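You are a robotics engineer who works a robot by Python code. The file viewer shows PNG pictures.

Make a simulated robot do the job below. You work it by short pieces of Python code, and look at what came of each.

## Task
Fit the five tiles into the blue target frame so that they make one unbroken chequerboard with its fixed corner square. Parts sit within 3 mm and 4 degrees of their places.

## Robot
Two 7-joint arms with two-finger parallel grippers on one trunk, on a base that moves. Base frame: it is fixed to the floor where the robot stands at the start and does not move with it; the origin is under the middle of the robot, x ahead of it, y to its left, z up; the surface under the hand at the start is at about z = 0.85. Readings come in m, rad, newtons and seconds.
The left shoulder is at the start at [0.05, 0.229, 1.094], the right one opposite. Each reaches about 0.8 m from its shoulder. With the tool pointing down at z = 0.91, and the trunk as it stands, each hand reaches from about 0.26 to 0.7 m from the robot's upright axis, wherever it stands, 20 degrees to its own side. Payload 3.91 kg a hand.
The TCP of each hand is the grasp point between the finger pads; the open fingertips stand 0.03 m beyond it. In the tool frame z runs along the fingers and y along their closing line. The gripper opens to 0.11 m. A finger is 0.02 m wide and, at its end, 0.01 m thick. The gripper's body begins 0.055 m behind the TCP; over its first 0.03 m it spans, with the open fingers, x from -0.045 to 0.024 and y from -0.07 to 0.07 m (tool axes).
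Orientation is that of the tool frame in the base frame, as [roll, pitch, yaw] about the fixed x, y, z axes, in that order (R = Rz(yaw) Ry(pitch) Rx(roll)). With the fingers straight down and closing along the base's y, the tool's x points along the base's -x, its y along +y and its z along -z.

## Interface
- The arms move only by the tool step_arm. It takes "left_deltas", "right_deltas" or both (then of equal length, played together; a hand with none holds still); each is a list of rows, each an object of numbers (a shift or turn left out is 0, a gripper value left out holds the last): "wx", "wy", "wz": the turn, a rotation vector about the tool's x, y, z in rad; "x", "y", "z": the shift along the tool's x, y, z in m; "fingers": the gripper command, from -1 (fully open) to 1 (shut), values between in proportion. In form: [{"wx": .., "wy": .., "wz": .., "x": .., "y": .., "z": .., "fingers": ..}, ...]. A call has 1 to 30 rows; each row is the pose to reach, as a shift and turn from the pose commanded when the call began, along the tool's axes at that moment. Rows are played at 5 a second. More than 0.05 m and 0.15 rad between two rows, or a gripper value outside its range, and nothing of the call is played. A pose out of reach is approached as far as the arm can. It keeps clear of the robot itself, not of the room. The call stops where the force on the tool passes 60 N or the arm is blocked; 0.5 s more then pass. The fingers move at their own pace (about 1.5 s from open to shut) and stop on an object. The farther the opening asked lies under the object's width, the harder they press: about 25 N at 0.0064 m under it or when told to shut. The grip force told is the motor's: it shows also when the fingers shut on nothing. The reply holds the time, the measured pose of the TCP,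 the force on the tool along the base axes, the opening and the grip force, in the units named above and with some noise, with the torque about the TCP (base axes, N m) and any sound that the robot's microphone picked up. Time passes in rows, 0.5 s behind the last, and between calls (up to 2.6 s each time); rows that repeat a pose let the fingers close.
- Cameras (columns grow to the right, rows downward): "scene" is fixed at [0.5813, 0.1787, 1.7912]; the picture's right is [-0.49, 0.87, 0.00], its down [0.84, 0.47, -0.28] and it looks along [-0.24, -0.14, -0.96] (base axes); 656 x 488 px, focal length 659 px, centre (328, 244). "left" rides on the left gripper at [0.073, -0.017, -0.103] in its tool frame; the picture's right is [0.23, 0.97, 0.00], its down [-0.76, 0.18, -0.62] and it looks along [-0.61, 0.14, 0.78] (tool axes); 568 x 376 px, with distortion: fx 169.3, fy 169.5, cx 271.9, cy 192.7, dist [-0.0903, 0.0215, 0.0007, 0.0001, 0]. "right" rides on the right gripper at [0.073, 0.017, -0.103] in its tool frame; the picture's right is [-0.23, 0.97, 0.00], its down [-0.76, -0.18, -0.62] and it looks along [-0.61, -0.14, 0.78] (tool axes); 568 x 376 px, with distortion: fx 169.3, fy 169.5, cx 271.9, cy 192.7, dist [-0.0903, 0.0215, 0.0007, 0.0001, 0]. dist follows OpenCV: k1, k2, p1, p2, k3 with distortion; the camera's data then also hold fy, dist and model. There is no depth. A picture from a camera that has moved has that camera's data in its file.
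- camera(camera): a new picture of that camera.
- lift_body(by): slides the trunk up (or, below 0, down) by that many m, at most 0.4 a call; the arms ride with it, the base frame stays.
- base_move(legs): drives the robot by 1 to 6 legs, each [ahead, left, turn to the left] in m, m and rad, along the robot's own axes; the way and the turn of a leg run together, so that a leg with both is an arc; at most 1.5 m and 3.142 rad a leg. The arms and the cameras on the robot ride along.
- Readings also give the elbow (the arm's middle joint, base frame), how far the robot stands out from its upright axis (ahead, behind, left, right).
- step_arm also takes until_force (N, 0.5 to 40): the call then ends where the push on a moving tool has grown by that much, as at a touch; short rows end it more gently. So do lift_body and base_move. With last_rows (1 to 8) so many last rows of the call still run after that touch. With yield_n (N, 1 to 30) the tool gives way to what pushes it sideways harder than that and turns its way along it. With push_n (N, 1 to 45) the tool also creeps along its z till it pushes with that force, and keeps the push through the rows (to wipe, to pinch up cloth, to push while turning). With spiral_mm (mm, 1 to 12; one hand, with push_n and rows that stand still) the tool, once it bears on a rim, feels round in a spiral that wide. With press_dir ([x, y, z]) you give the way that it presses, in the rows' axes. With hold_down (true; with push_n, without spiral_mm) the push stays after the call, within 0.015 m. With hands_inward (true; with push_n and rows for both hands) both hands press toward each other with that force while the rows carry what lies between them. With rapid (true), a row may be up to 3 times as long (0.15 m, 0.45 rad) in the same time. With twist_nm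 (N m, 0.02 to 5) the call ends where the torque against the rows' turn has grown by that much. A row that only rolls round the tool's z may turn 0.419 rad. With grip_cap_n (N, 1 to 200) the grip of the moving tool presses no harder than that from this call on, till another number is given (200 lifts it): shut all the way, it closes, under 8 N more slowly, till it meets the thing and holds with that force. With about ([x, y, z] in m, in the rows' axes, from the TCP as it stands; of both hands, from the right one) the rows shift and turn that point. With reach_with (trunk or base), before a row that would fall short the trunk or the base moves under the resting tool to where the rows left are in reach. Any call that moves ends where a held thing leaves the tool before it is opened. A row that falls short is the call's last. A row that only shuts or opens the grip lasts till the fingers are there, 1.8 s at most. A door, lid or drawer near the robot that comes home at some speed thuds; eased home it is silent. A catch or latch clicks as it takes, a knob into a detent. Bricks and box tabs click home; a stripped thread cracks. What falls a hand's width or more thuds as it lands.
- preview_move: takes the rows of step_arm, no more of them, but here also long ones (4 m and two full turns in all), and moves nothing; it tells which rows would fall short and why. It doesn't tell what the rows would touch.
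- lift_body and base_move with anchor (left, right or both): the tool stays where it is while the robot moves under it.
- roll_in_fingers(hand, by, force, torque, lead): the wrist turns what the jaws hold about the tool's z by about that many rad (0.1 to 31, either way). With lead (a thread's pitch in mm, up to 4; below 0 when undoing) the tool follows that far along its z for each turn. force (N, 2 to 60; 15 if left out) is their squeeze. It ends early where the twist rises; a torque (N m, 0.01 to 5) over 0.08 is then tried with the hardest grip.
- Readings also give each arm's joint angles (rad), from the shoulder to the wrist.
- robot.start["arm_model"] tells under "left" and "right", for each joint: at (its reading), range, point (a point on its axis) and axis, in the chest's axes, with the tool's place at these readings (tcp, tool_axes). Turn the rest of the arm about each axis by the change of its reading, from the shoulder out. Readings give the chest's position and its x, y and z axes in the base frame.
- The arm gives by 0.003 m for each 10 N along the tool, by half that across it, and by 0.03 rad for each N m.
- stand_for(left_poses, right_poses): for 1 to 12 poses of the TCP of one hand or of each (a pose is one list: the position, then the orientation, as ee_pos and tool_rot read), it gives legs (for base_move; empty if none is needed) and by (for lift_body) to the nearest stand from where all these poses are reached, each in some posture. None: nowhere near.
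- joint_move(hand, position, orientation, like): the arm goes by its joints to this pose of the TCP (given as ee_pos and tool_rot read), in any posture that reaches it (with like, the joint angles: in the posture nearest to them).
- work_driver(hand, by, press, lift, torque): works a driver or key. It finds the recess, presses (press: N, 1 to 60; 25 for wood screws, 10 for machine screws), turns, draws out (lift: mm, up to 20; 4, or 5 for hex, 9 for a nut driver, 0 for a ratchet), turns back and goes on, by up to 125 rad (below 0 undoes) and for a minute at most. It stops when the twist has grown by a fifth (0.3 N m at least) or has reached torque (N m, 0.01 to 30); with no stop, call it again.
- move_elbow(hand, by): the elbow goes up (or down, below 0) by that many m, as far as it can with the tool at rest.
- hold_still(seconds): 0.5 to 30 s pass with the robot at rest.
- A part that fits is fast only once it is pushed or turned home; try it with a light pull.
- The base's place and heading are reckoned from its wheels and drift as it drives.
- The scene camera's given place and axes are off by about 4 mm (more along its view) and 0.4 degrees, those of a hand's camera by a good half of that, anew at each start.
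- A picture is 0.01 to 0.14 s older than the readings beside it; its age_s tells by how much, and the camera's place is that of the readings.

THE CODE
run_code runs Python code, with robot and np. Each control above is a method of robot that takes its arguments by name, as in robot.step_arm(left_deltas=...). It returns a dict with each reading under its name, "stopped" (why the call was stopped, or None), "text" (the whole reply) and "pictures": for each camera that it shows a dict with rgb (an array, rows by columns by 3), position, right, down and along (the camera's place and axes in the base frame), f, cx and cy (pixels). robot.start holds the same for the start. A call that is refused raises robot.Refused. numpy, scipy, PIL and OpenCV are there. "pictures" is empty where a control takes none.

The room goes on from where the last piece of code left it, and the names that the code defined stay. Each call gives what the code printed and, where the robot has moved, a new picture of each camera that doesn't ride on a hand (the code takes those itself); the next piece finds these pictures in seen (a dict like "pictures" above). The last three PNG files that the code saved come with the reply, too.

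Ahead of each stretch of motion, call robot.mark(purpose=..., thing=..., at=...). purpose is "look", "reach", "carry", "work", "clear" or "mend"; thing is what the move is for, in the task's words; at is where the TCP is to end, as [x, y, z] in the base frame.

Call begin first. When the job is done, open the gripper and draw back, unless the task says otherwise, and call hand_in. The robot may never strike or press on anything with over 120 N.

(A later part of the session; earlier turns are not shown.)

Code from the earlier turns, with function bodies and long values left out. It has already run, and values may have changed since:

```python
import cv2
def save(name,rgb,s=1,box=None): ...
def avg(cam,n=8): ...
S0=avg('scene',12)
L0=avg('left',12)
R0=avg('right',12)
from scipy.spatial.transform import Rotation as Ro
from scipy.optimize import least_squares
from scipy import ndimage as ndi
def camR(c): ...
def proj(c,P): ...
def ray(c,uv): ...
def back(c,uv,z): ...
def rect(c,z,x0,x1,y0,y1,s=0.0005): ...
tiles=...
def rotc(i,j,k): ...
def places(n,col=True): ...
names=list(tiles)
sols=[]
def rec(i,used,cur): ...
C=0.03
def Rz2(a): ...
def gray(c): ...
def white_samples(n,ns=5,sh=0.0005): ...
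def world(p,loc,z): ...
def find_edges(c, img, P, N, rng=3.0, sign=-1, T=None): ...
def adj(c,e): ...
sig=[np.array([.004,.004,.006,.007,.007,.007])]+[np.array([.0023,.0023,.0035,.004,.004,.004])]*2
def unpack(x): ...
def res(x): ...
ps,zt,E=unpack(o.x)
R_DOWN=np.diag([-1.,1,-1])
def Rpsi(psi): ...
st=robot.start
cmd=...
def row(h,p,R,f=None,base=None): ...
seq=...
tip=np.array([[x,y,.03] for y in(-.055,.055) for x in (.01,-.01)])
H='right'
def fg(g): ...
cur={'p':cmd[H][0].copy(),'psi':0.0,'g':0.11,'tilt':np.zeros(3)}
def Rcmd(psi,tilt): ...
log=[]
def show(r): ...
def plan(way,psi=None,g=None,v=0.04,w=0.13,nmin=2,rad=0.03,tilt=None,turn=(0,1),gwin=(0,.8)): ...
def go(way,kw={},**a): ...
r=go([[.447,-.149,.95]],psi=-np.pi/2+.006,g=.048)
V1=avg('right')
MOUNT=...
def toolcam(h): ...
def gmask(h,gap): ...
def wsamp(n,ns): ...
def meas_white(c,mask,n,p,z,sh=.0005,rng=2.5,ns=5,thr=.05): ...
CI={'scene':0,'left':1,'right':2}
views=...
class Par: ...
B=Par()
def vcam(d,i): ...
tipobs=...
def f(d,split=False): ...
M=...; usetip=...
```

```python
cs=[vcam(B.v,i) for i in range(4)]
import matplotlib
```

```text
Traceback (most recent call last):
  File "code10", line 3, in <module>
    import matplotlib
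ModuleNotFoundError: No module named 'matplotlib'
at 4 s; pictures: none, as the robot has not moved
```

```python
cs=[vcam(B.v,i) for i in range(4)]
from scipy.signal import find_peaks
def edges1d(c,z,box,axis,s=.0001,ch=None,thr=1.2):
    im=rect(c,z,*box,s).astype(float); im=im.mean(2) if ch is None else im@np.array(ch)
    pr=im.mean(1-axis); g=ndi.gaussian_filter1d(pr,4,order=1)*10
    k,_=find_peaks(np.abs(g),height=thr); return [(round(box[2*axis]+i*s,4),round(g[i],1)) for i in k]
Z=.862
for nm,box,ax in [('y label',(.409,.417,.15,.37),1),('y mid',(.46,.52,.15,.37),1),('y corner',(.56,.572,.29,.37),1),('x mid',(.39,.61,.188,.205),0),('x label',(.39,.44,.22,.30),0),('x corner',(.53,.61,.323,.332),0)]:
    print(nm)
    for c in cs[:3]: print('  ',c['position'],[(float(a),float(b)) for a,b in edges1d(c,Z,box,ax)])
# table height by matching the grid
for z in np.arange(.844,.862,.002):
    ims=[rect(c,z,.38,.50,.10,.155,.0005).mean(2) for c in cs[:3]]; ims=[ndi.gaussian_filter(i,4)-ndi.gaussian_filter(i,16) for i in ims]
    print(round(z,3),np.corrcoef([i.ravel() for i in ims])[[0,0,1],[1,2,2]])
print('tile side',[(float(a),float(b)) for a,b in edges1d(cs[1],.8868,(.497,.51,-.08,-.03),1)])
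save('a.png',rect(cs[1],.8868,.40,.55,-.21,.07,.00025))
```

```text
y label
   [0.5789 0.1798 1.784 ] [(0.1581, -1.3), (0.1605, -1.7), (0.1626, -4.3), (0.1646, 44.1), (0.1667, -8.1), (0.1686, 1.8), (0.2074, -20.3), (0.2093, 93.5), (0.2113, -13.8), (0.2156, 9.4), (0.2178, -55.5), (0.2196, 34.7), (0.2216, -25.8), (0.2248, 31.2), (0.2267, -68.0), (0.2285, 79.9), (0.23, -33.7), (0.2316, 40.6), (0.2337, -33.7), (0.2353, -41.5), (0.2371, 21.9), (0.2387, 21.8), (0.2401, -25.2), (0.2417, 24.5), (0.2431, 31.4), (0.2448, -3.9), (0.2457, 8.4), (0.2473, -66.7), (0.2487, 36.6), (0.25, -31.9), (0.2522, 37.0), (0.2552, -40.4), (0.2588, 62.9), (0.2615, -79.3), (0.2629, 32.6), (0.264, -10.0), (0.2653, 35.3), (0.2682, -3.7), (0.2709, -31.8), (0.2723, -40.6), (0.2742, 79.6), (0.2757, -45.5), (0.2769, 9.8), (0.2789, -40.2), (0.2805, 48.6), (0.2824, 5.2), (0.2836, -30.2), (0.2851, 11.2), (0.2864, -6.2), (0.2878, 18.8), (0.2892, -28.4), (0.2904, 21.5), (0.2918, -12.5), (0.2938, 42.8), (0.2953, -61.4), (0.297, 31.7), (0.2992, -9.9), (0.3022, 39.1), (0.3037, -10.2), (0.3049, 9.3), (0.307, -2.3), (0.3089, 18.5), (0.3108, -96.9), (0.3126, 20.5), (0.3539, 6.3), (0.3558, -41.2), (0.3579, 6.0), (0.3639, 1.9)]
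   [0.3419 0.2768 1.2732] [(0.1505, 3.0), (0.1528, -4.2), (0.1565, 5.6), (0.1587, -2.6), (0.1624, 6.0), (0.1632, 6.0), (0.1718, 1.4), (0.1904, -1.2), (0.1937, 1.7), (0.2039, -4.3), (0.2076, 27.7), (0.2129, -3.2), (0.2197, -5.3), (0.2257, 6.5), (0.2301, 4.4), (0.2331, -2.4), (0.2357, -3.9), (0.2408, 6.0), (0.2443, -3.8), (0.2495, 4.8), (0.2529, -4.3), (0.2604, -1.4), (0.2619, -1.8), (0.2635, 1.8), (0.2679, 4.1), (0.27, -2.5), (0.2722, 2.1), (0.2745, -3.9), (0.2773, 3.8), (0.2821, -6.0), (0.2854, 4.8), (0.2905, -10.2), (0.293, 5.3), (0.2953, 5.2), (0.2983, -4.8), (0.3016, 6.0), (0.3054, -1.6), (0.3108, -25.2), (0.3148, 2.9), (0.3379, -1.3), (0.3494, 1.2), (0.3562, -15.1), (0.3595, 2.1), (0.3614, -2.8), (0.3656, -3.0), (0.3683, 8.6)]
   [ 0.3275 -0.0969  1.3004] [(0.1515, -2.8), (0.1531, -2.7), (0.1584, -6.1), (0.1646, 3.5), (0.1692, 17.1), (0.2144, 20.2), (0.2214, -1.2), (0.2233, -2.4), (0.2256, -3.5), (0.2278, -3.1), (0.2295, -2.5), (0.2348, 3.3), (0.2409, -4.7), (0.2462, 6.8), (0.2513, -1.7), (0.2554, -3.0), (0.2711, 3.2), (0.2804, -3.9), (0.287, -2.3), (0.2916, 2.2), (0.2952, -1.6), (0.2958, -1.6), (0.3027, 3.9), (0.3066, 2.3), (0.3178, -18.9), (0.3628, -8.0), (0.3669, 4.4)]
y mid
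   [0.5789 0.1798 1.784 ] [(0.1509, -4.5), (0.1526, 7.0), (0.1557, 2.9), (0.157, -2.3), (0.1629, -7.6), (0.1648, 41.5), (0.1667, -6.4), (0.1813, 5.3), (0.183, -29.1), (0.1847, 11.7), (0.1924, 1.8), (0.1955, 1.4), (0.329, -3.1), (0.3335, 6.3), (0.3351, -45.1), (0.3369, 62.1), (0.3387, -9.0), (0.3537, 4.1), (0.3556, -27.8), (0.3626, -7.4), (0.3644, 6.2)]
   [0.3419 0.2768 1.2732] [(0.151, 1.8), (0.1554, -3.1), (0.1591, 7.6), (0.1622, 8.9), (0.1816, -9.3), (0.1856, 2.6), (0.1959, 1.6), (0.3248, -1.5), (0.3339, -4.7), (0.3373, 10.3), (0.3567, -9.4), (0.3617, -2.2)]
   [ 0.3275 -0.0969  1.3004] [(0.1512, -3.8), (0.1694, 13.5), (0.3267, -1.7), (0.3363, -9.1), (0.3427, 13.2), (0.3631, -7.7)]
y corner
   [0.5789 0.1798 1.784 ] [(0.2939, -1.8), (0.2962, -2.4), (0.298, -2.5), (0.3019, -2.6), (0.3036, 7.4), (0.3053, -44.7), (0.3069, 25.3), (0.3083, -21.0), (0.3098, 3.7), (0.3347, -7.8), (0.3365, 34.3), (0.3392, -7.3), (0.3415, -5.1), (0.3445, -5.3), (0.3469, -5.0), (0.3493, -5.7), (0.3513, -5.9), (0.3549, -7.2)]
   [0.3419 0.2768 1.2732] [(0.291, -1.6), (0.2963, -1.9), (0.3076, -6.3), (0.3362, 9.4), (0.356, -11.2), (0.3614, -2.3)]
   [ 0.3275 -0.0969  1.3004] [(0.2917, -1.4), (0.2946, -1.8), (0.306, -5.5), (0.3189, 3.8), (0.3243, -2.7), (0.3494, 6.7), (0.3637, -6.8)]
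x mid
   [0.5789 0.1798 1.784 ] [(0.3905, 6.0), (0.3925, 5.3), (0.394, -14.6), (0.3958, 13.3), (0.3975, -2.3), (0.399, -1.6), (0.4004, 3.8), (0.4025, -21.5), (0.4045, 86.2), (0.4062, -36.9), (0.4078, 5.3), (0.4219, 12.3), (0.4239, -76.5), (0.4258, 42.7), (0.4276, -4.1), (0.4294, 2.3), (0.4322, 3.6), (0.4342, 2.9), (0.4371, 2.3), (0.5666, -1.2), (0.572, -2.2), (0.5752, -7.7), (0.5769, 35.4), (0.5785, -13.4), (0.5799, 2.3), (0.5937, 5.3), (0.5952, -38.2), (0.5967, 73.8), (0.5988, 13.8)]
   [0.3419 0.2768 1.2732] [(0.3939, 7.9), (0.4019, 6.3), (0.405, -30.5), (0.4076, 13.2), (0.4098, -12.0), (0.4271, -16.5), (0.4313, 2.3), (0.4382, 1.7), (0.4409, 1.5), (0.58, 8.5), (0.585, -3.8), (0.6021, -11.1), (0.6072, 3.8)]
   [ 0.3275 -0.0969  1.3004] [(0.3955, 11.1), (0.3997, -5.3), (0.4052, 16.9), (0.4105, -5.4), (0.4276, -9.3), (0.4329, 1.6), (0.4389, 2.1), (0.5796, 3.5), (0.6017, -6.9), (0.6088, -1.4)]
x label
   [0.5789 0.1798 1.784 ] [(0.392, 1.4), (0.3939, -6.6), (0.3959, 6.4), (0.3984, -3.4), (0.4004, 6.9), (0.4027, -24.0), (0.4044, 86.9), (0.4061, -57.8), (0.4079, 98.2), (0.4108, -73.7), (0.4123, 20.4), (0.4134, -5.1), (0.4143, 5.4), (0.4152, -8.2), (0.4167, 65.6), (0.4193, -94.7), (0.4213, 25.9), (0.4239, -74.7), (0.4257, 43.4), (0.4275, -4.1), (0.4292, 2.6), (0.432, 3.7), (0.4343, 3.2)]
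   [0.3419 0.2768 1.2732] [(0.3913, 5.4), (0.3973, 9.3), (0.4053, -36.9), (0.4082, 4.0), (0.4113, 38.4), (0.4149, -8.6), (0.4198, 8.1), (0.4234, -40.5), (0.4301, 1.8)]
   [ 0.3275 -0.0969  1.3004] [(0.3918, -1.2), (0.396, 1.7), (0.3997, -2.4), (0.4049, 17.2), (0.4115, 27.0), (0.4155, -14.1), (0.4196, 13.9), (0.4244, -30.4), (0.4325, 1.6), (0.4387, 1.9)]
x corner
   [0.5789 0.1798 1.784 ] [(0.541, -3.7), (0.5441, -8.5), (0.5456, 48.8), (0.5472, -78.4), (0.5488, 12.9), (0.5757, -28.0), (0.5783, -10.6)]
   [0.3419 0.2768 1.2732] [(0.5311, -1.2), (0.5369, -1.8), (0.5417, -2.5), (0.5433, -2.4), (0.5477, 21.3), (0.5535, 4.7), (0.5576, -28.7), (0.5616, 2.0), (0.5636, 1.3), (0.5856, 6.1), (0.6023, -8.3), (0.607, 4.3), (0.6094, -2.1)]
   [ 0.3275 -0.0969  1.3004] [(0.5472, 8.1), (0.5578, -12.1), (0.5845, 3.0), (0.5896, 1.2), (0.6016, -4.4), (0.6085, -1.7)]
0.844 [0.3526 0.3757 0.5022]
0.846 [0.3153 0.3047 0.206 ]
0.848 [ 0.2855  0.2162 -0.058 ]
0.85 [ 0.2569  0.1194 -0.2164]
0.852 [ 0.2244  0.0257 -0.2498]
0.854 [ 0.1845 -0.0541 -0.1899]
0.856 [ 0.1368 -0.1095 -0.087 ]
0.858 [ 0.0851 -0.1313  0.0076]
0.86 [ 0.0386 -0.115   0.0527]
0.862 [ 0.0103 -0.0754  0.0463]
tile side [(-0.0732, -1.4), (-0.0683, 2.6), (-0.0641, -59.1), (-0.0596, 3.4), (-0.0555, -1.3), (-0.051, 9.5), (-0.0431, 1.5), (-0.0401, 1.6), (-0.039, 1.6)]
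at 4 s; pictures: a.png
```

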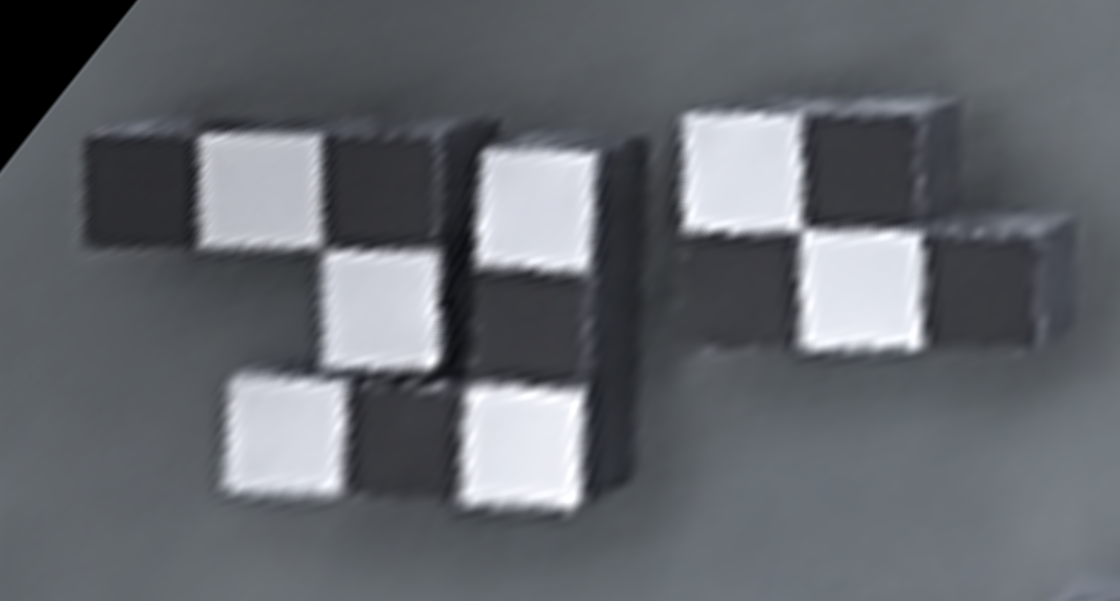

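```python
TC=adj(toolcam('right'),np.r_[B.v['mright'],B.v['pp']]); TIP=B.v['tip'][0]; ZT=B.v['zt'][0]; SH=B.v['sh'][0]; BL=B.v['bloom'][2]
def tcp_of(c):
    Rt=camR(c).T@camR(TC); return c['position']-Rt@TC['position'],Rt
def psi_of(Rt): return np.arctan2(-Rt[0,1],Rt[1,1])
p,Rt=tcp_of(cs[3]); print(p,psi_of(Rt),Rt[:,2])
tg=world(B.v['L4'],np.array([[0,.029]]),ZT-.0073+TIP)[0]; print(tg)
rows,new=plan([cur['p']+tg-p],psi=cur['psi']+(B.v['L4'][2]-np.pi/2-psi_of(Rt)),v=.015)
rows+=[dict(rows[-1]),dict(rows[-1],fingers=fg(.02))]
r=robot.step_arm(right_deltas=rows); cur.update(new); cur['g']=.02; show(r)
V2=avg('right'); print(V2['position'])
save('r.png',V2['rgb'],4,(130,20,430,240))
```

```text
[ 0.4488 -0.1477  0.9491] -1.5619197625027925 [-0.0027  0.0012 -1.    ]
[ 0.4477 -0.1459  0.9091]
stop None t 5.7 pos [0.4474, -0.1471, 0.9086] rot [-3.139, 0.0, 1.573] F [0.6, 0.4, -0.3] Tq [0.01, -0.04, -0.01] gap 0.0282 20.4 cmd [ 0.4459 -0.1472  0.91  ] -1.5718
[ 0.4634 -0.0727  1.0104]
at 6 s; pictures: scene, r.png
```

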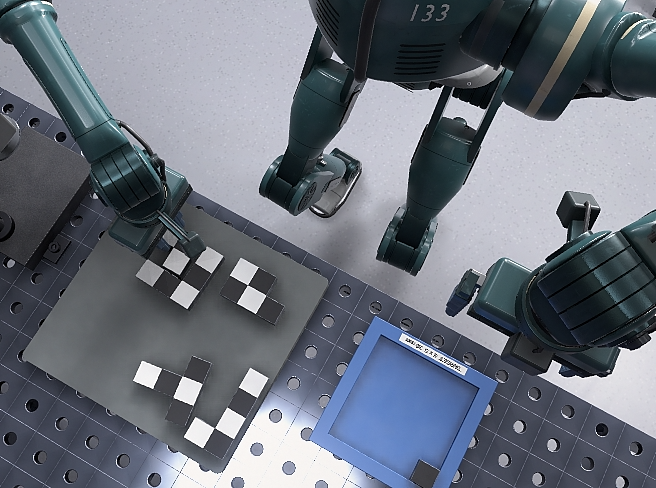

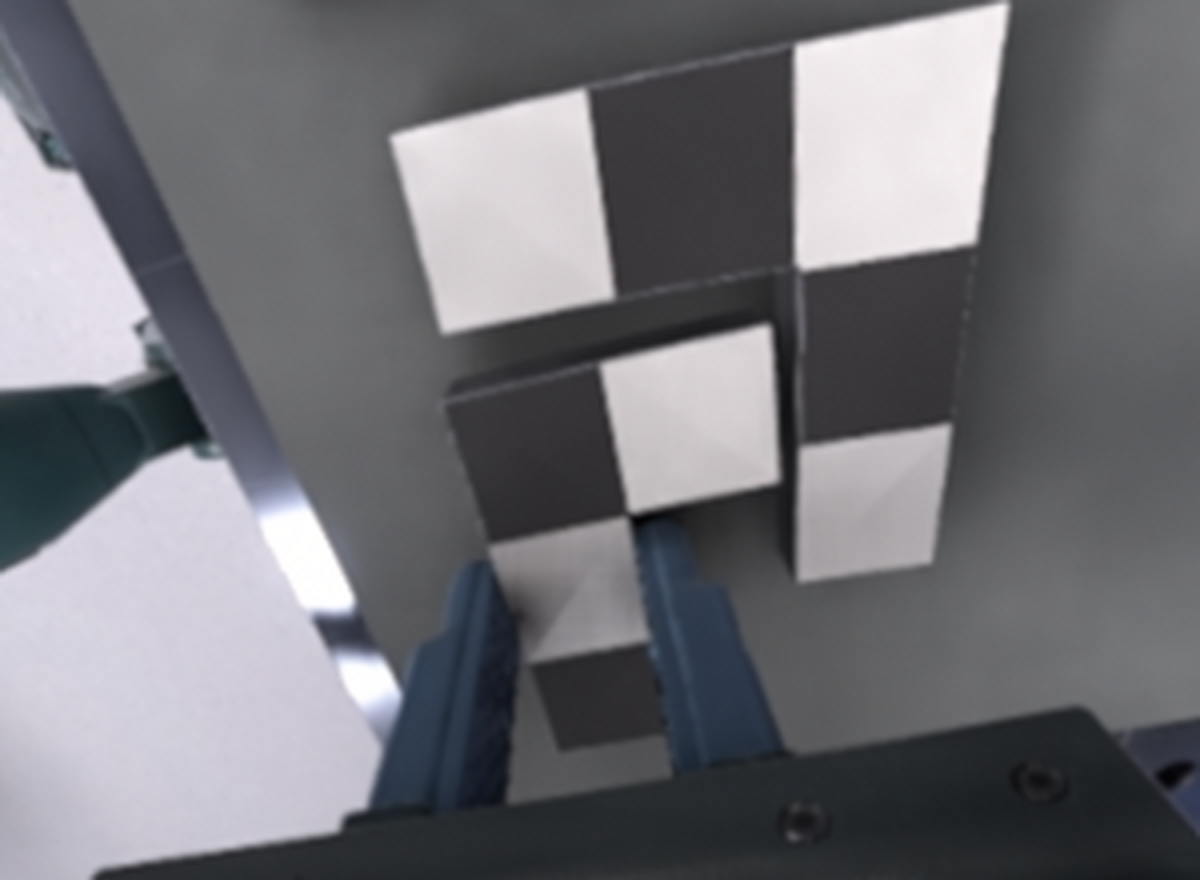

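```python
def xf(c,R,t):
    q=dict(c); q['position']=R@c['position']+t; q['right'],q['down'],q['along']=camR(c)@R.T; return q
GC=xf(TC,R_DOWN,np.zeros(3))   # camera in the level hand frame (z up)
def cam_in_tile(pic,h):  # h: x,y,yaw,z,rx,ry of tile in hand frame (tilt about the fingertips)
    piv=np.array([0,0,-.026]); Rt=Ro.from_rotvec([h[4],h[5],0]).as_matrix(); R=Rt@Ro.from_euler('z',h[2]).as_matrix(); t=Rt@(np.array([h[0],h[1],h[3]])-piv)+piv
    return xf(dict(GC,rgb=pic['rgb']),R.T,-R.T@t),R,t
def fit_held(pic,n,h0,gap,tilt=.01,rngs=(5,2)):
    Q=Par(); Q.add('h',h0,[.01,.01,.1,.01,tilt,tilt]); mk=gmask('right',gap)
    for rng in rngs:
        P,D,u,nn=meas_white(cam_in_tile(pic,Q.v['h'])[0],mk,n,np.zeros(3),0,SH,rng,ns=9)
        W=np.c_[P+D*SH,np.zeros(len(P))]
        ff=lambda d:(((proj(cam_in_tile(pic,d['h'])[0],W)-u)*nn).sum(1)+BL)/.2
        Q.solve(ff)
    print(n,'in hand',Q.v['h'],'sd',Q.sd['h'],len(P),'rms px',round(np.std(ff(Q.v))*.2,3)); return Q.v['h']
def hinit(pose_,z,p,psi): return np.r_[Rz2(-psi)@(np.array(pose_[:2])-p[:2]),pose_[2]-psi,z-p[2],0,0]
def rep(pic): return adj(pic,np.r_[B.v['mright'],B.v['pp']])
p,Rt=tcp_of(rep(V2)); print(p,psi_of(Rt),Rt[:,2])
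hL4=fit_held(V2,'L4',hinit(B.v['L4'],ZT,p,psi_of(Rt)),.029,.003)
print(hinit(B.v['V'],ZT,p,psi_of(Rt))); fit_held(V2,'V',hinit(B.v['V'],ZT,p,psi_of(Rt)),.029)
robot.mark(purpose='carry',thing='small L tile',at=[.471,.199,.90])
rows,new=plan([cur['p']+[-.001,-.001,.04],[.43,-.09,.97]],psi=0,turn=(.3,1),v=.03,w=.14,rad=.018)
print(len(rows),robot.preview_move(right_deltas=rows)['text'])
print(back(S0,[(412,270),(300,210),(430,88)],.1),back(S0,[(430,88)],.85))
```

```text
[ 0.446  -0.1456  0.9074] -1.5700868304339184 [-0.0044  0.0009 -1.    ]
L4 in hand [ 0.0291 -0.      1.5675 -0.0219  0.0009  0.0025] sd [0.0001 0.0002 0.0024 0.0002 0.0028 0.0026] 50 rms px 0.081
[-0.0096  0.0028  1.5198 -0.0206  0.      0.    ]
V in hand [-0.0095  0.002   1.5195 -0.0227  0.0033  0.0032] sd [0.     0.     0.0005 0.0002 0.0023 0.0015] 108 rms px 0.087
22 every row is in reach
[[ 0.1076  0.1685  0.1   ]
 [ 0.1064 -0.1731  0.1   ]
 [-0.3961 -0.0314  0.1   ]] [[0.0374 0.0618 0.85  ]]
at 6 s; pictures: scene
```

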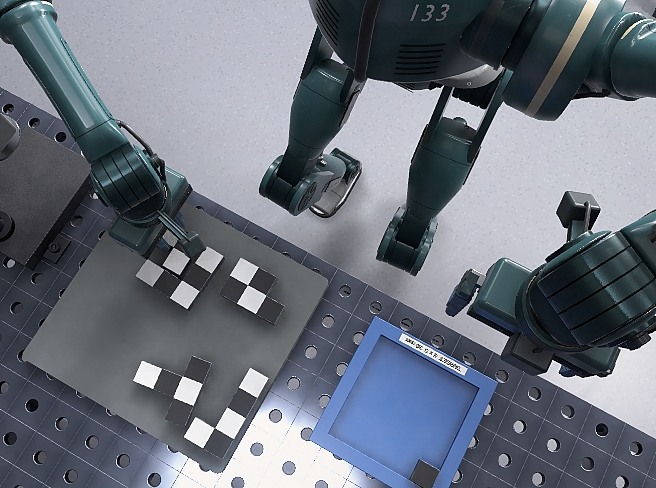

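```python
print('cabinet foot',back(L0,[(488,122)],0))
r=go([cur['p']+[-.001,-.001,.045],[.421,-.069,.955]],psi=0,turn=(.2,1),v=.03,w=.14,rad=.02)
if r['stopped'] is None and r['right_finger_gap']>.025:
    r=robot.base_move(legs=[[.05,.27,0]]); print(r['text'])
    V3=avg('right'); L3=avg('left'); print(V3['position'])
    save('r.png',V3['rgb'],4,(130,20,430,240)); save('l.png',L3['rgb'],4,(0,30,260,230))
```

```text
cabinet foot [[0.26  1.985 0.   ]]
stop None t 9.9 pos [0.4221, -0.0693, 0.9528] rot [3.139, 0.002, -3.141] F [-0.7, -0.2, 0.0] Tq [0.01, -0.01, -0.02] gap 0.0282 21.0 cmd [ 0.421 -0.069  0.955] 0
clock: 12.9
left_ee_pos: [0.4617, 0.5587, 1.173]
left_tool_rot: [3.141, -0.001, -3.137]
left_contact_force: [0.3, -0.6, 0.7]
left_ft_torque: [0.0, 0.01, -0.04]
left_finger_gap: 0.11
left_finger_force: 0.0
left_joint angles: [-0.354, 2.407, 0.696, 1.595, 2.351, -1.691, 0.52]
left_elbow: [0.1963, 0.6914, 1.3124]
right_ee_pos: [0.4721, 0.1961, 0.953]
right_tool_rot: [3.139, 0.002, -3.141]
right_contact_force: [-0.2, 0.2, -0.3]
right_ft_torque: [0.0, 0.02, 0.04]
right_finger_gap: 0.0282
right_finger_force: 20.7
right_joint angles: [1.946, 0.454, -1.859, 1.813, -1.265, 1.382, -1.859]
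right_elbow: [0.3699, -0.0833, 1.1965]
trunk travel left (down, up): [-0.314, 0.189]
robot x, y, heading: [0.0506, 0.2658, 0.001]
stands out: [0.467, 0.295, 0.501, 0.41]
chest position: [0.0502, 0.2641, 1.0946]
chest axes: [[1.0, 0.0019, -0.0001], [-0.0019, 1.0, 0.0003], [0.0001, -0.0003, 1.0]]
[0.3995 0.2141 1.0565]
at 13 s; pictures: scene, r.png, l.png
```

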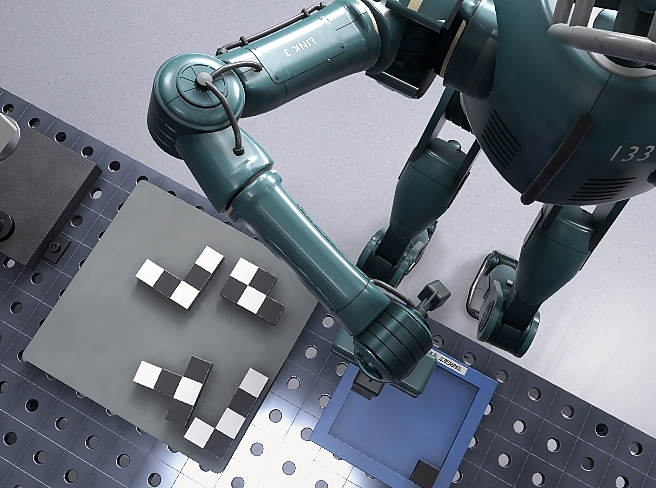

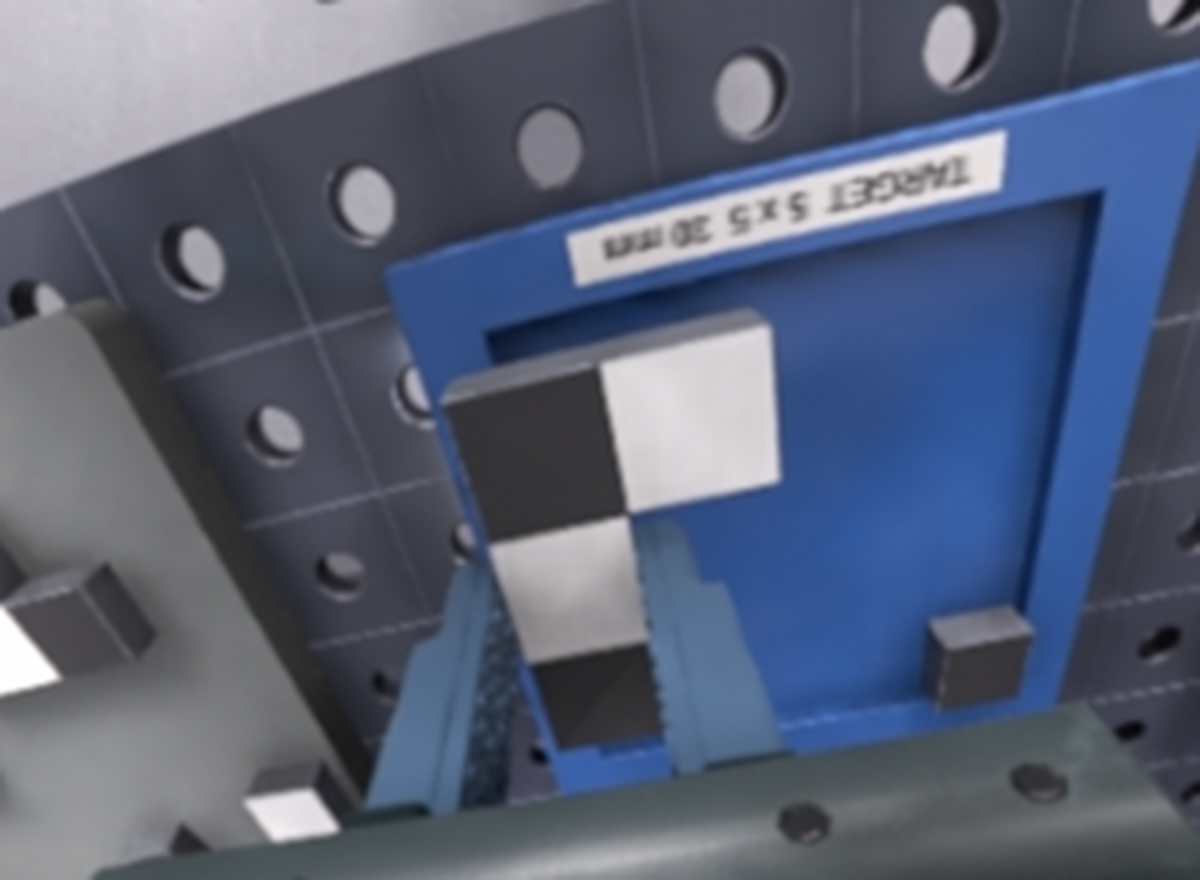

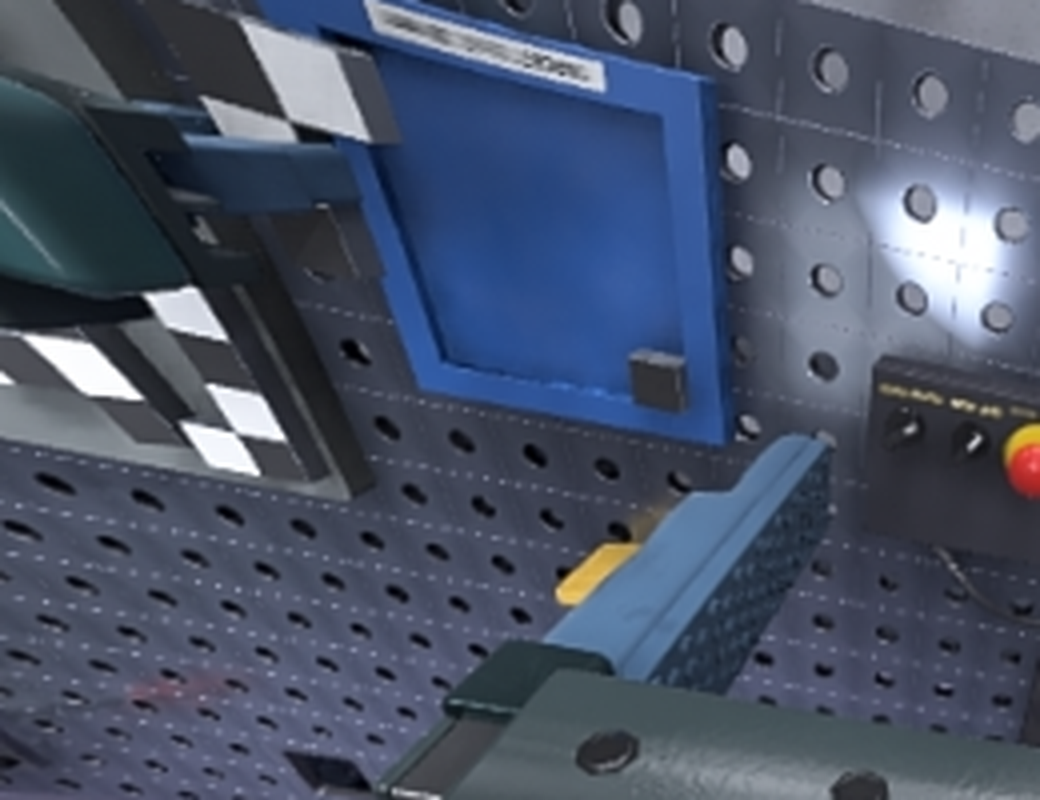

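```python
hL4=fit_held(V3,'L4',hL4,.029,.003)
c=rep(V3); Z=.8695
save('r.png',rect(c,Z,.385,.615,.135,.365,.00023))
for nm,box,ax in [('y label',(.409,.411,.15,.37),1),('y mid',(.427,.431,.15,.2),1),('y mid',(.44,.46,.32,.37),1),('y mid',(.51,.53,.32,.37),1),('x mid',(.39,.44,.186,.196),0),('x label',(.39,.44,.303,.308),0),('x far',(.55,.61,.26,.29),0)]:
    print(nm,[(float(a),float(b)) for a,b in edges1d(c,Z,box,ax,thr=4)])
cl=adj(L3,np.r_[B.v['mleft'],B.v['pp']]); save('l.png',rect(cl,Z,.385,.615,.135,.365,.00023))
```

```text
L4 in hand [ 0.0295  0.0001  1.5704 -0.0226  0.0007  0.0023] sd [0.0001 0.0002 0.0025 0.0002 0.0028 0.0026] 50 rms px 0.071
y label [(0.1661, 9.4), (0.2108, 14.7), (0.219, 6.2), (0.2462, 4.4), (0.3001, 4.3), (0.312, -14.8), (0.3571, -17.4), (0.3676, 12.2), (0.3692, -12.0)]
y mid [(0.1635, 9.0), (0.1659, -15.7), (0.1856, -22.9)]
y mid [(0.3331, -10.2), (0.3375, 24.6), (0.3572, -16.3), (0.3676, 8.9), (0.3693, -6.8)]
y mid [(0.3333, -11.5), (0.3376, 19.2), (0.3574, -12.5)]
x mid [(0.4064, 29.3), (0.4084, -9.9), (0.4267, -26.4), (0.4355, 33.0), (0.4392, 4.1)]
x label [(0.3986, 26.2), (0.4009, -21.9), (0.4064, 53.9), (0.4084, -25.1), (0.4106, 66.9), (0.4136, -8.6), (0.4179, -16.0), (0.4196, 28.6), (0.4221, -61.8), (0.4263, -29.5), (0.4289, 4.6), (0.4306, 5.0)]
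x far [(0.5777, 7.4), (0.5959, -4.9)]
at 13 s; pictures: r.png, l.png
```

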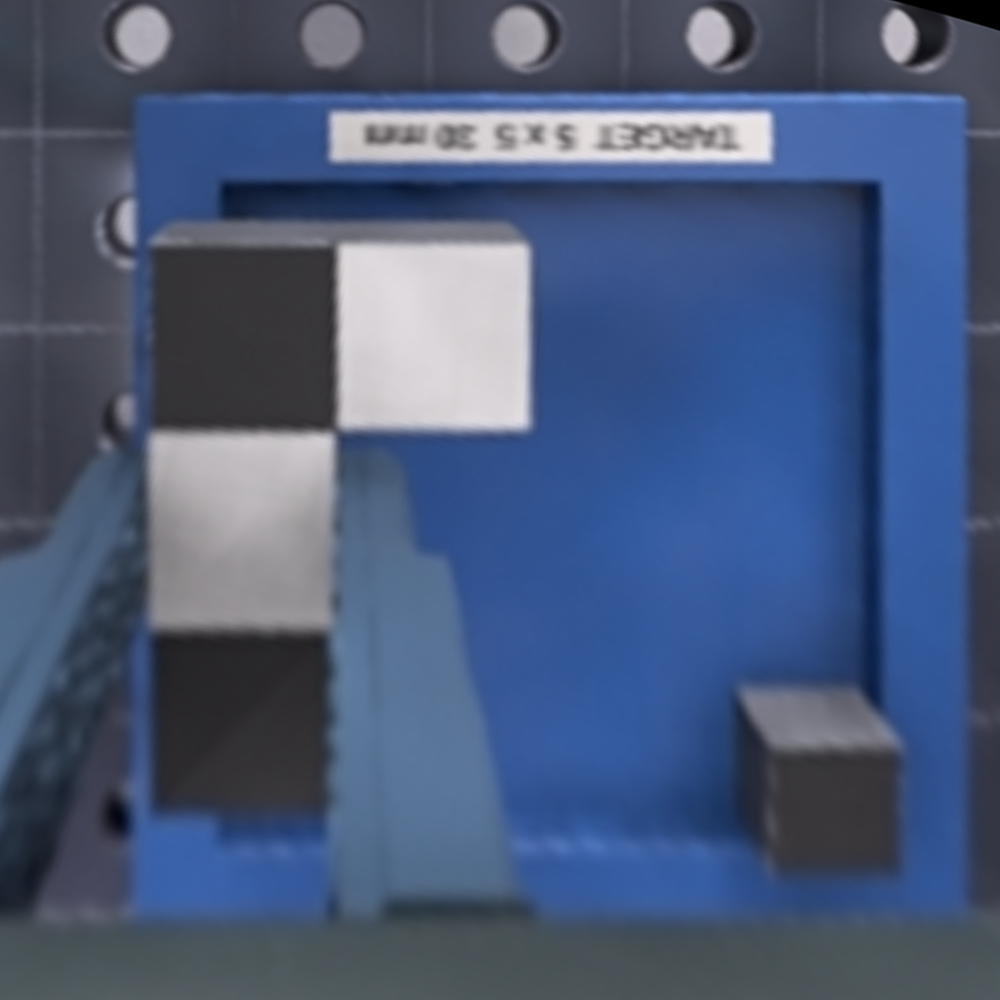

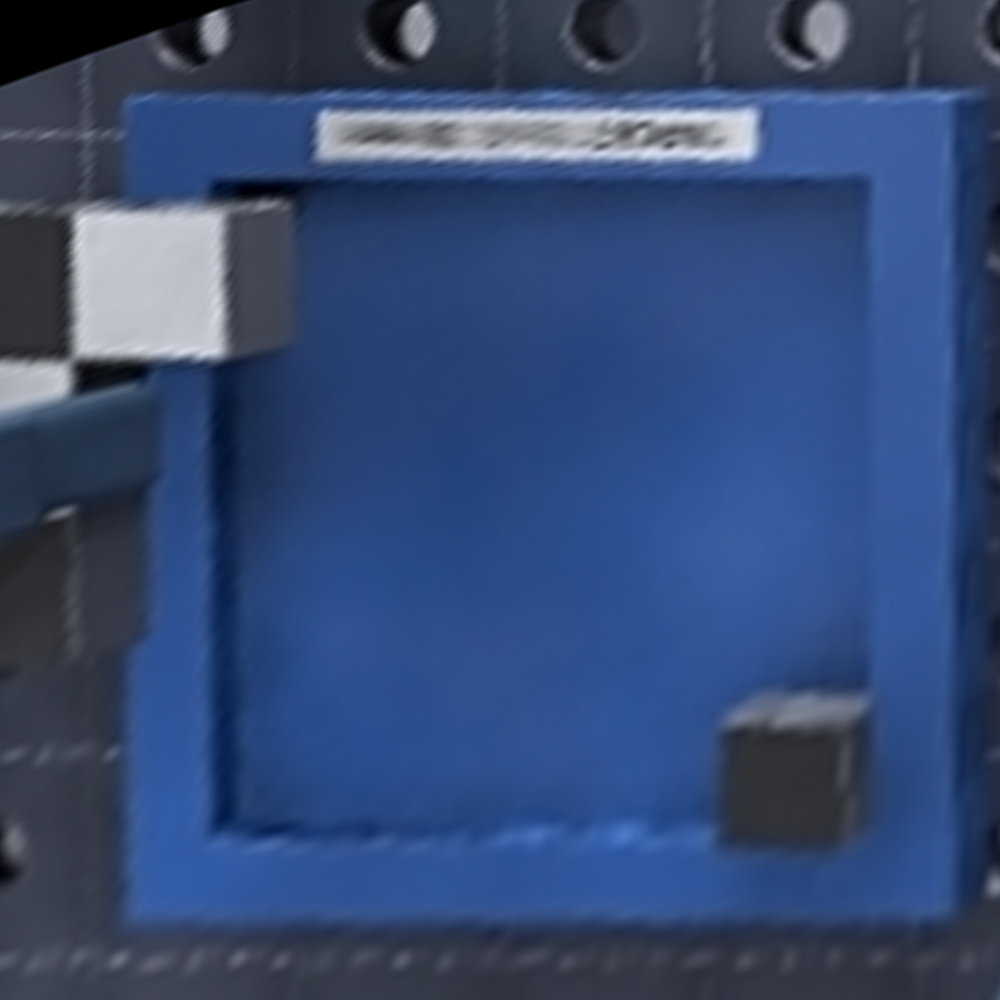

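```python
FC=np.array([.5013,.2595]); ZR=.8695; ZP=.8775; sol=sols[0]
def goal(n,bias=(0,0)):
    k,a,b=sol[n][:3]; return np.r_[FC+(np.array([a,b])-2)*C+bias,[0,np.pi/2,np.pi,-np.pi/2][k]]
state={n:(B.v[n].copy(),ZT) for n in names}; del state['L4']
def seg(a,b,n,z,N,sg,bl,ch,sd): return [(np.r_[FC+np.array(a)*(1-t)+np.array(b)*t,z],np.r_[N,0.],sg,bl,ch,sd) for t in np.linspace(0,1,n)]
A_=.076;O_=.0953
FE=seg((-.0915,-.045),(-.0915,.045),12,ZR+.0003,(-1,0),-1,1,0,.4)+seg((-.0808,-.045),(-.0808,.045),12,ZR+.0003,(1,0),-1,1,0,.4)+seg((-A_,-.07),(-A_,.07),20,ZR,(1,0),-1,0,1,.3)
for s in(-1,1):
    FE+=seg((-.088,s*.0502),(-.084,s*.0502),3,ZR+.0003,(0,s),-1,1,0,.25)+seg((-.073,s*A_),(.07 if s<0 else .035,s*A_),24,ZR,(0,-s),-1,0,1,.3)+seg((-.09,s*O_),(.09,s*O_),24,ZR,(0,s),-1,0,1,.5)
FE+=seg((A_,-.07),(A_,.035),16,ZR,(-1,0),-1,0,1,.8)
def tilemask(c,n,p,z,m,cells=None):
    for i,j,_ in cells or tiles[n]:
        P=np.concatenate([world(p,np.array([[i+a,j+b] for a in(-.5,0,.5) for b in(-.5,0,.5)])*C,zz) for zz in(z,z-.015 if z==0 else z-.008)])
        q=(P-c['position'])@camR(c).T
        if (np.hypot(q[:,0],q[:,1])<2.2*q[:,2]).all(): cv2.fillConvexPoly(m,cv2.convexHull(proj(c,P).round().astype(np.int32)),1)
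OFF=np.array([-.0012,-.002,0.])
def locate(pic,gap,held=None,free=(),frame=True,rngs=(4,2),draw='r.png',box=(110,0,470,250)):
    c0=rep(pic); c0['position']=c0['position']+OFF
    m=np.zeros((376,568),np.uint8)
    if held: tilemask(cam_in_tile(pic,held[1])[0],held[0],np.zeros(3),0,m)
    mk=gmask('right',gap)|ndi.binary_dilation(m,iterations=3)
    Q=Par(); Q.add('e',np.zeros(6),[.002,.002,.0012,.002,.002,.005])
    for n in free: Q.add(n,state[n][0],[.003,.003,.05])
    def cam(d):
        R=Ro.from_rotvec(d['e'][3:]).as_matrix(); return xf(c0,R,c0['position']+d['e'][:3]-R@c0['position'])
    for rng in rngs:
        c=cam(Q.v); Mw=[(n,)+meas_white(c,mk,n,Q.v.get(n,state[n][0]),state[n][1],SH,rng) for n in state]; Mw=[x for x in Mw if len(x[1])]
        Fm=[]
        if frame:
            m2=np.zeros_like(m); tilemask(c,'',np.r_[FC+.06,0],ZP,m2,[(0,0,0)])
            for n in state: tilemask(c,n,*state[n],m2)
            mk2=mk|ndi.binary_dilation(m2,iterations=3)
            for ch,img in ((0,gray(c)),(1,c['rgb'][...,2]/255.)):
                Es=[e for e in FE if e[4]==ch]; W=np.array([e[0] for e in Es]); u,nn,s=find_edges(c,img,W,np.array([e[1] for e in Es]),rng)
                ok=(s>.02)&~mk2[np.clip(u[:,1].round().astype(int),0,375),np.clip(u[:,0].round().astype(int),0,567)]
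                if ok.any(): Fm.append((W[ok],u[ok],nn[ok],np.array([e[3] for e in Es])[ok],np.array([e[5] for e in Es])[ok]))
        def ff(d,split=False):
            c=cam(d); r=[(((proj(c,world(d.get(n,state[n][0]),P+D*SH,state[n][1]))-u)*nn).sum(1)+BL)/(.3 if (state[n][1]==ZP)==frame else .8) for n,P,D,u,nn in Mw]+[(((proj(c,W)-u)*nn).sum(1)+BL*b)/sd for W,u,nn,b,sd in Fm]
            return r if split else np.concatenate(r)
        Q.solve(ff)
    c=cam(Q.v); print('e',Q.v['e'],'sd',Q.sd['e'],[x[0] for x in Mw],[(len(r),round(float(np.median(np.abs(r))),2)) for r in ff(Q.v,True)])
    if draw:
        im=cv2.resize(pic['rgb'],None,fx=4,fy=4,interpolation=cv2.INTER_CUBIC)
        for W in [world(Q.v.get(n,state[n][0]),P+D*SH,state[n][1]) for n,P,D,u,nn in Mw]+[x[0] for x in Fm]:
            for q in proj(c,W): cv2.circle(im,tuple(((q+.5)*4-.5).round().astype(int).tolist()),1,(255,0,0),-1)
        save(draw,im,1,tuple(4*b for b in box))
    p,Rt=tcp_of(c); print('tcp',p,round(psi_of(Rt),4),Rt[:,2]); return c,p,Rt,Q
def held_world(p,Rt,h):
    _,R,t=cam_in_tile(V3,h); G=Rt@R_DOWN; return G@R,G@t+p
def wrap(a): return (a+np.pi)%(2*np.pi)-np.pi
def correction(n,p,Rt,h,gl,z):
    Rw,tw=held_world(p,Rt,h); com=np.r_[np.mean([(i*C,j*C) for i,j,_ in tiles[n]],0),0]
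    cw=Rw@com+tw; cg=world(gl,com[None,:2],z)[0]; dpsi=wrap(gl[2]-np.arctan2(Rw[1,0],Rw[0,0]))
    d=cg-(p+Ro.from_euler('z',dpsi).apply(cw-p)); print('tile centre',cw,'normal',Rw[:,2],'move',d,'turn',round(dpsi,4)); return d,dpsi
c,p,Rt,Q=locate(V3,.029,('L4',hL4),draw='a.png')
d,dpsi=correction('L4',p,Rt,hL4,goal('L4'),ZR+.015+.004)
if np.abs(d[:2]).max()<.008 and abs(dpsi)<.02:
    r=go([cur['p']+d],psi=cur['psi']+dpsi,v=.015)
    V4=avg('right'); hL4=fit_held(V4,'L4',hL4,.029,.003); c,p,Rt,Q=locate(V4,.029,('L4',hL4)); d,dpsi=correction('L4',p,Rt,hL4,goal('L4'),ZP)
    L4_=avg('left'); save('l.png',L4_['rgb'],6,(20,10,220,160))
```

```text
e [ 0.0005  0.0004 -0.0003 -0.0017  0.0015  0.0017] sd [0.0003 0.0002 0.0002 0.0006 0.0014 0.0005] ['V', 'P'] [(60, 0.18), (40, 0.16), (30, 0.39), (70, 0.34)]
tcp [0.4715 0.196  0.9529] 0.0037 [-0.0036  0.002  -1.    ]
tile centre [0.4634 0.2037 0.9304] normal [ 0.0059 -0.0026  1.    ] move [ 0.0004  0.0033 -0.0419] turn -0.0033
stop None t 14.1 pos [0.4732, 0.2, 0.912] rot [3.139, 0.0, -3.141] F [-0.3, 0.2, 0.3] Tq [0.03, -0.01, 0.0] gap 0.0282 21.2 cmd [ 0.4214 -0.0657  0.9131] -0.0033
L4 in hand [ 0.0294  0.0001  1.5697 -0.0224  0.0011  0.0033] sd [0.0001 0.0002 0.0024 0.0002 0.0028 0.0026] 50 rms px 0.078
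e [ 0.0007  0.0013 -0.0005 -0.0006  0.0015  0.0021] sd [0.0002 0.0001 0.0001 0.0004 0.0013 0.0005] ['V', 'P'] [(58, 0.19), (40, 0.17), (30, 0.52), (57, 0.3)]
tcp [0.4726 0.1997 0.9098] 0.0044 [-0.0033  0.     -1.    ]
tile centre [0.4644 0.2073 0.8876] normal [ 0.0066 -0.0011  1.    ] move [-0.0007 -0.0003 -0.0101] turn -0.0032
at 14 s; pictures: scene, a.png, r.png, l.png
```

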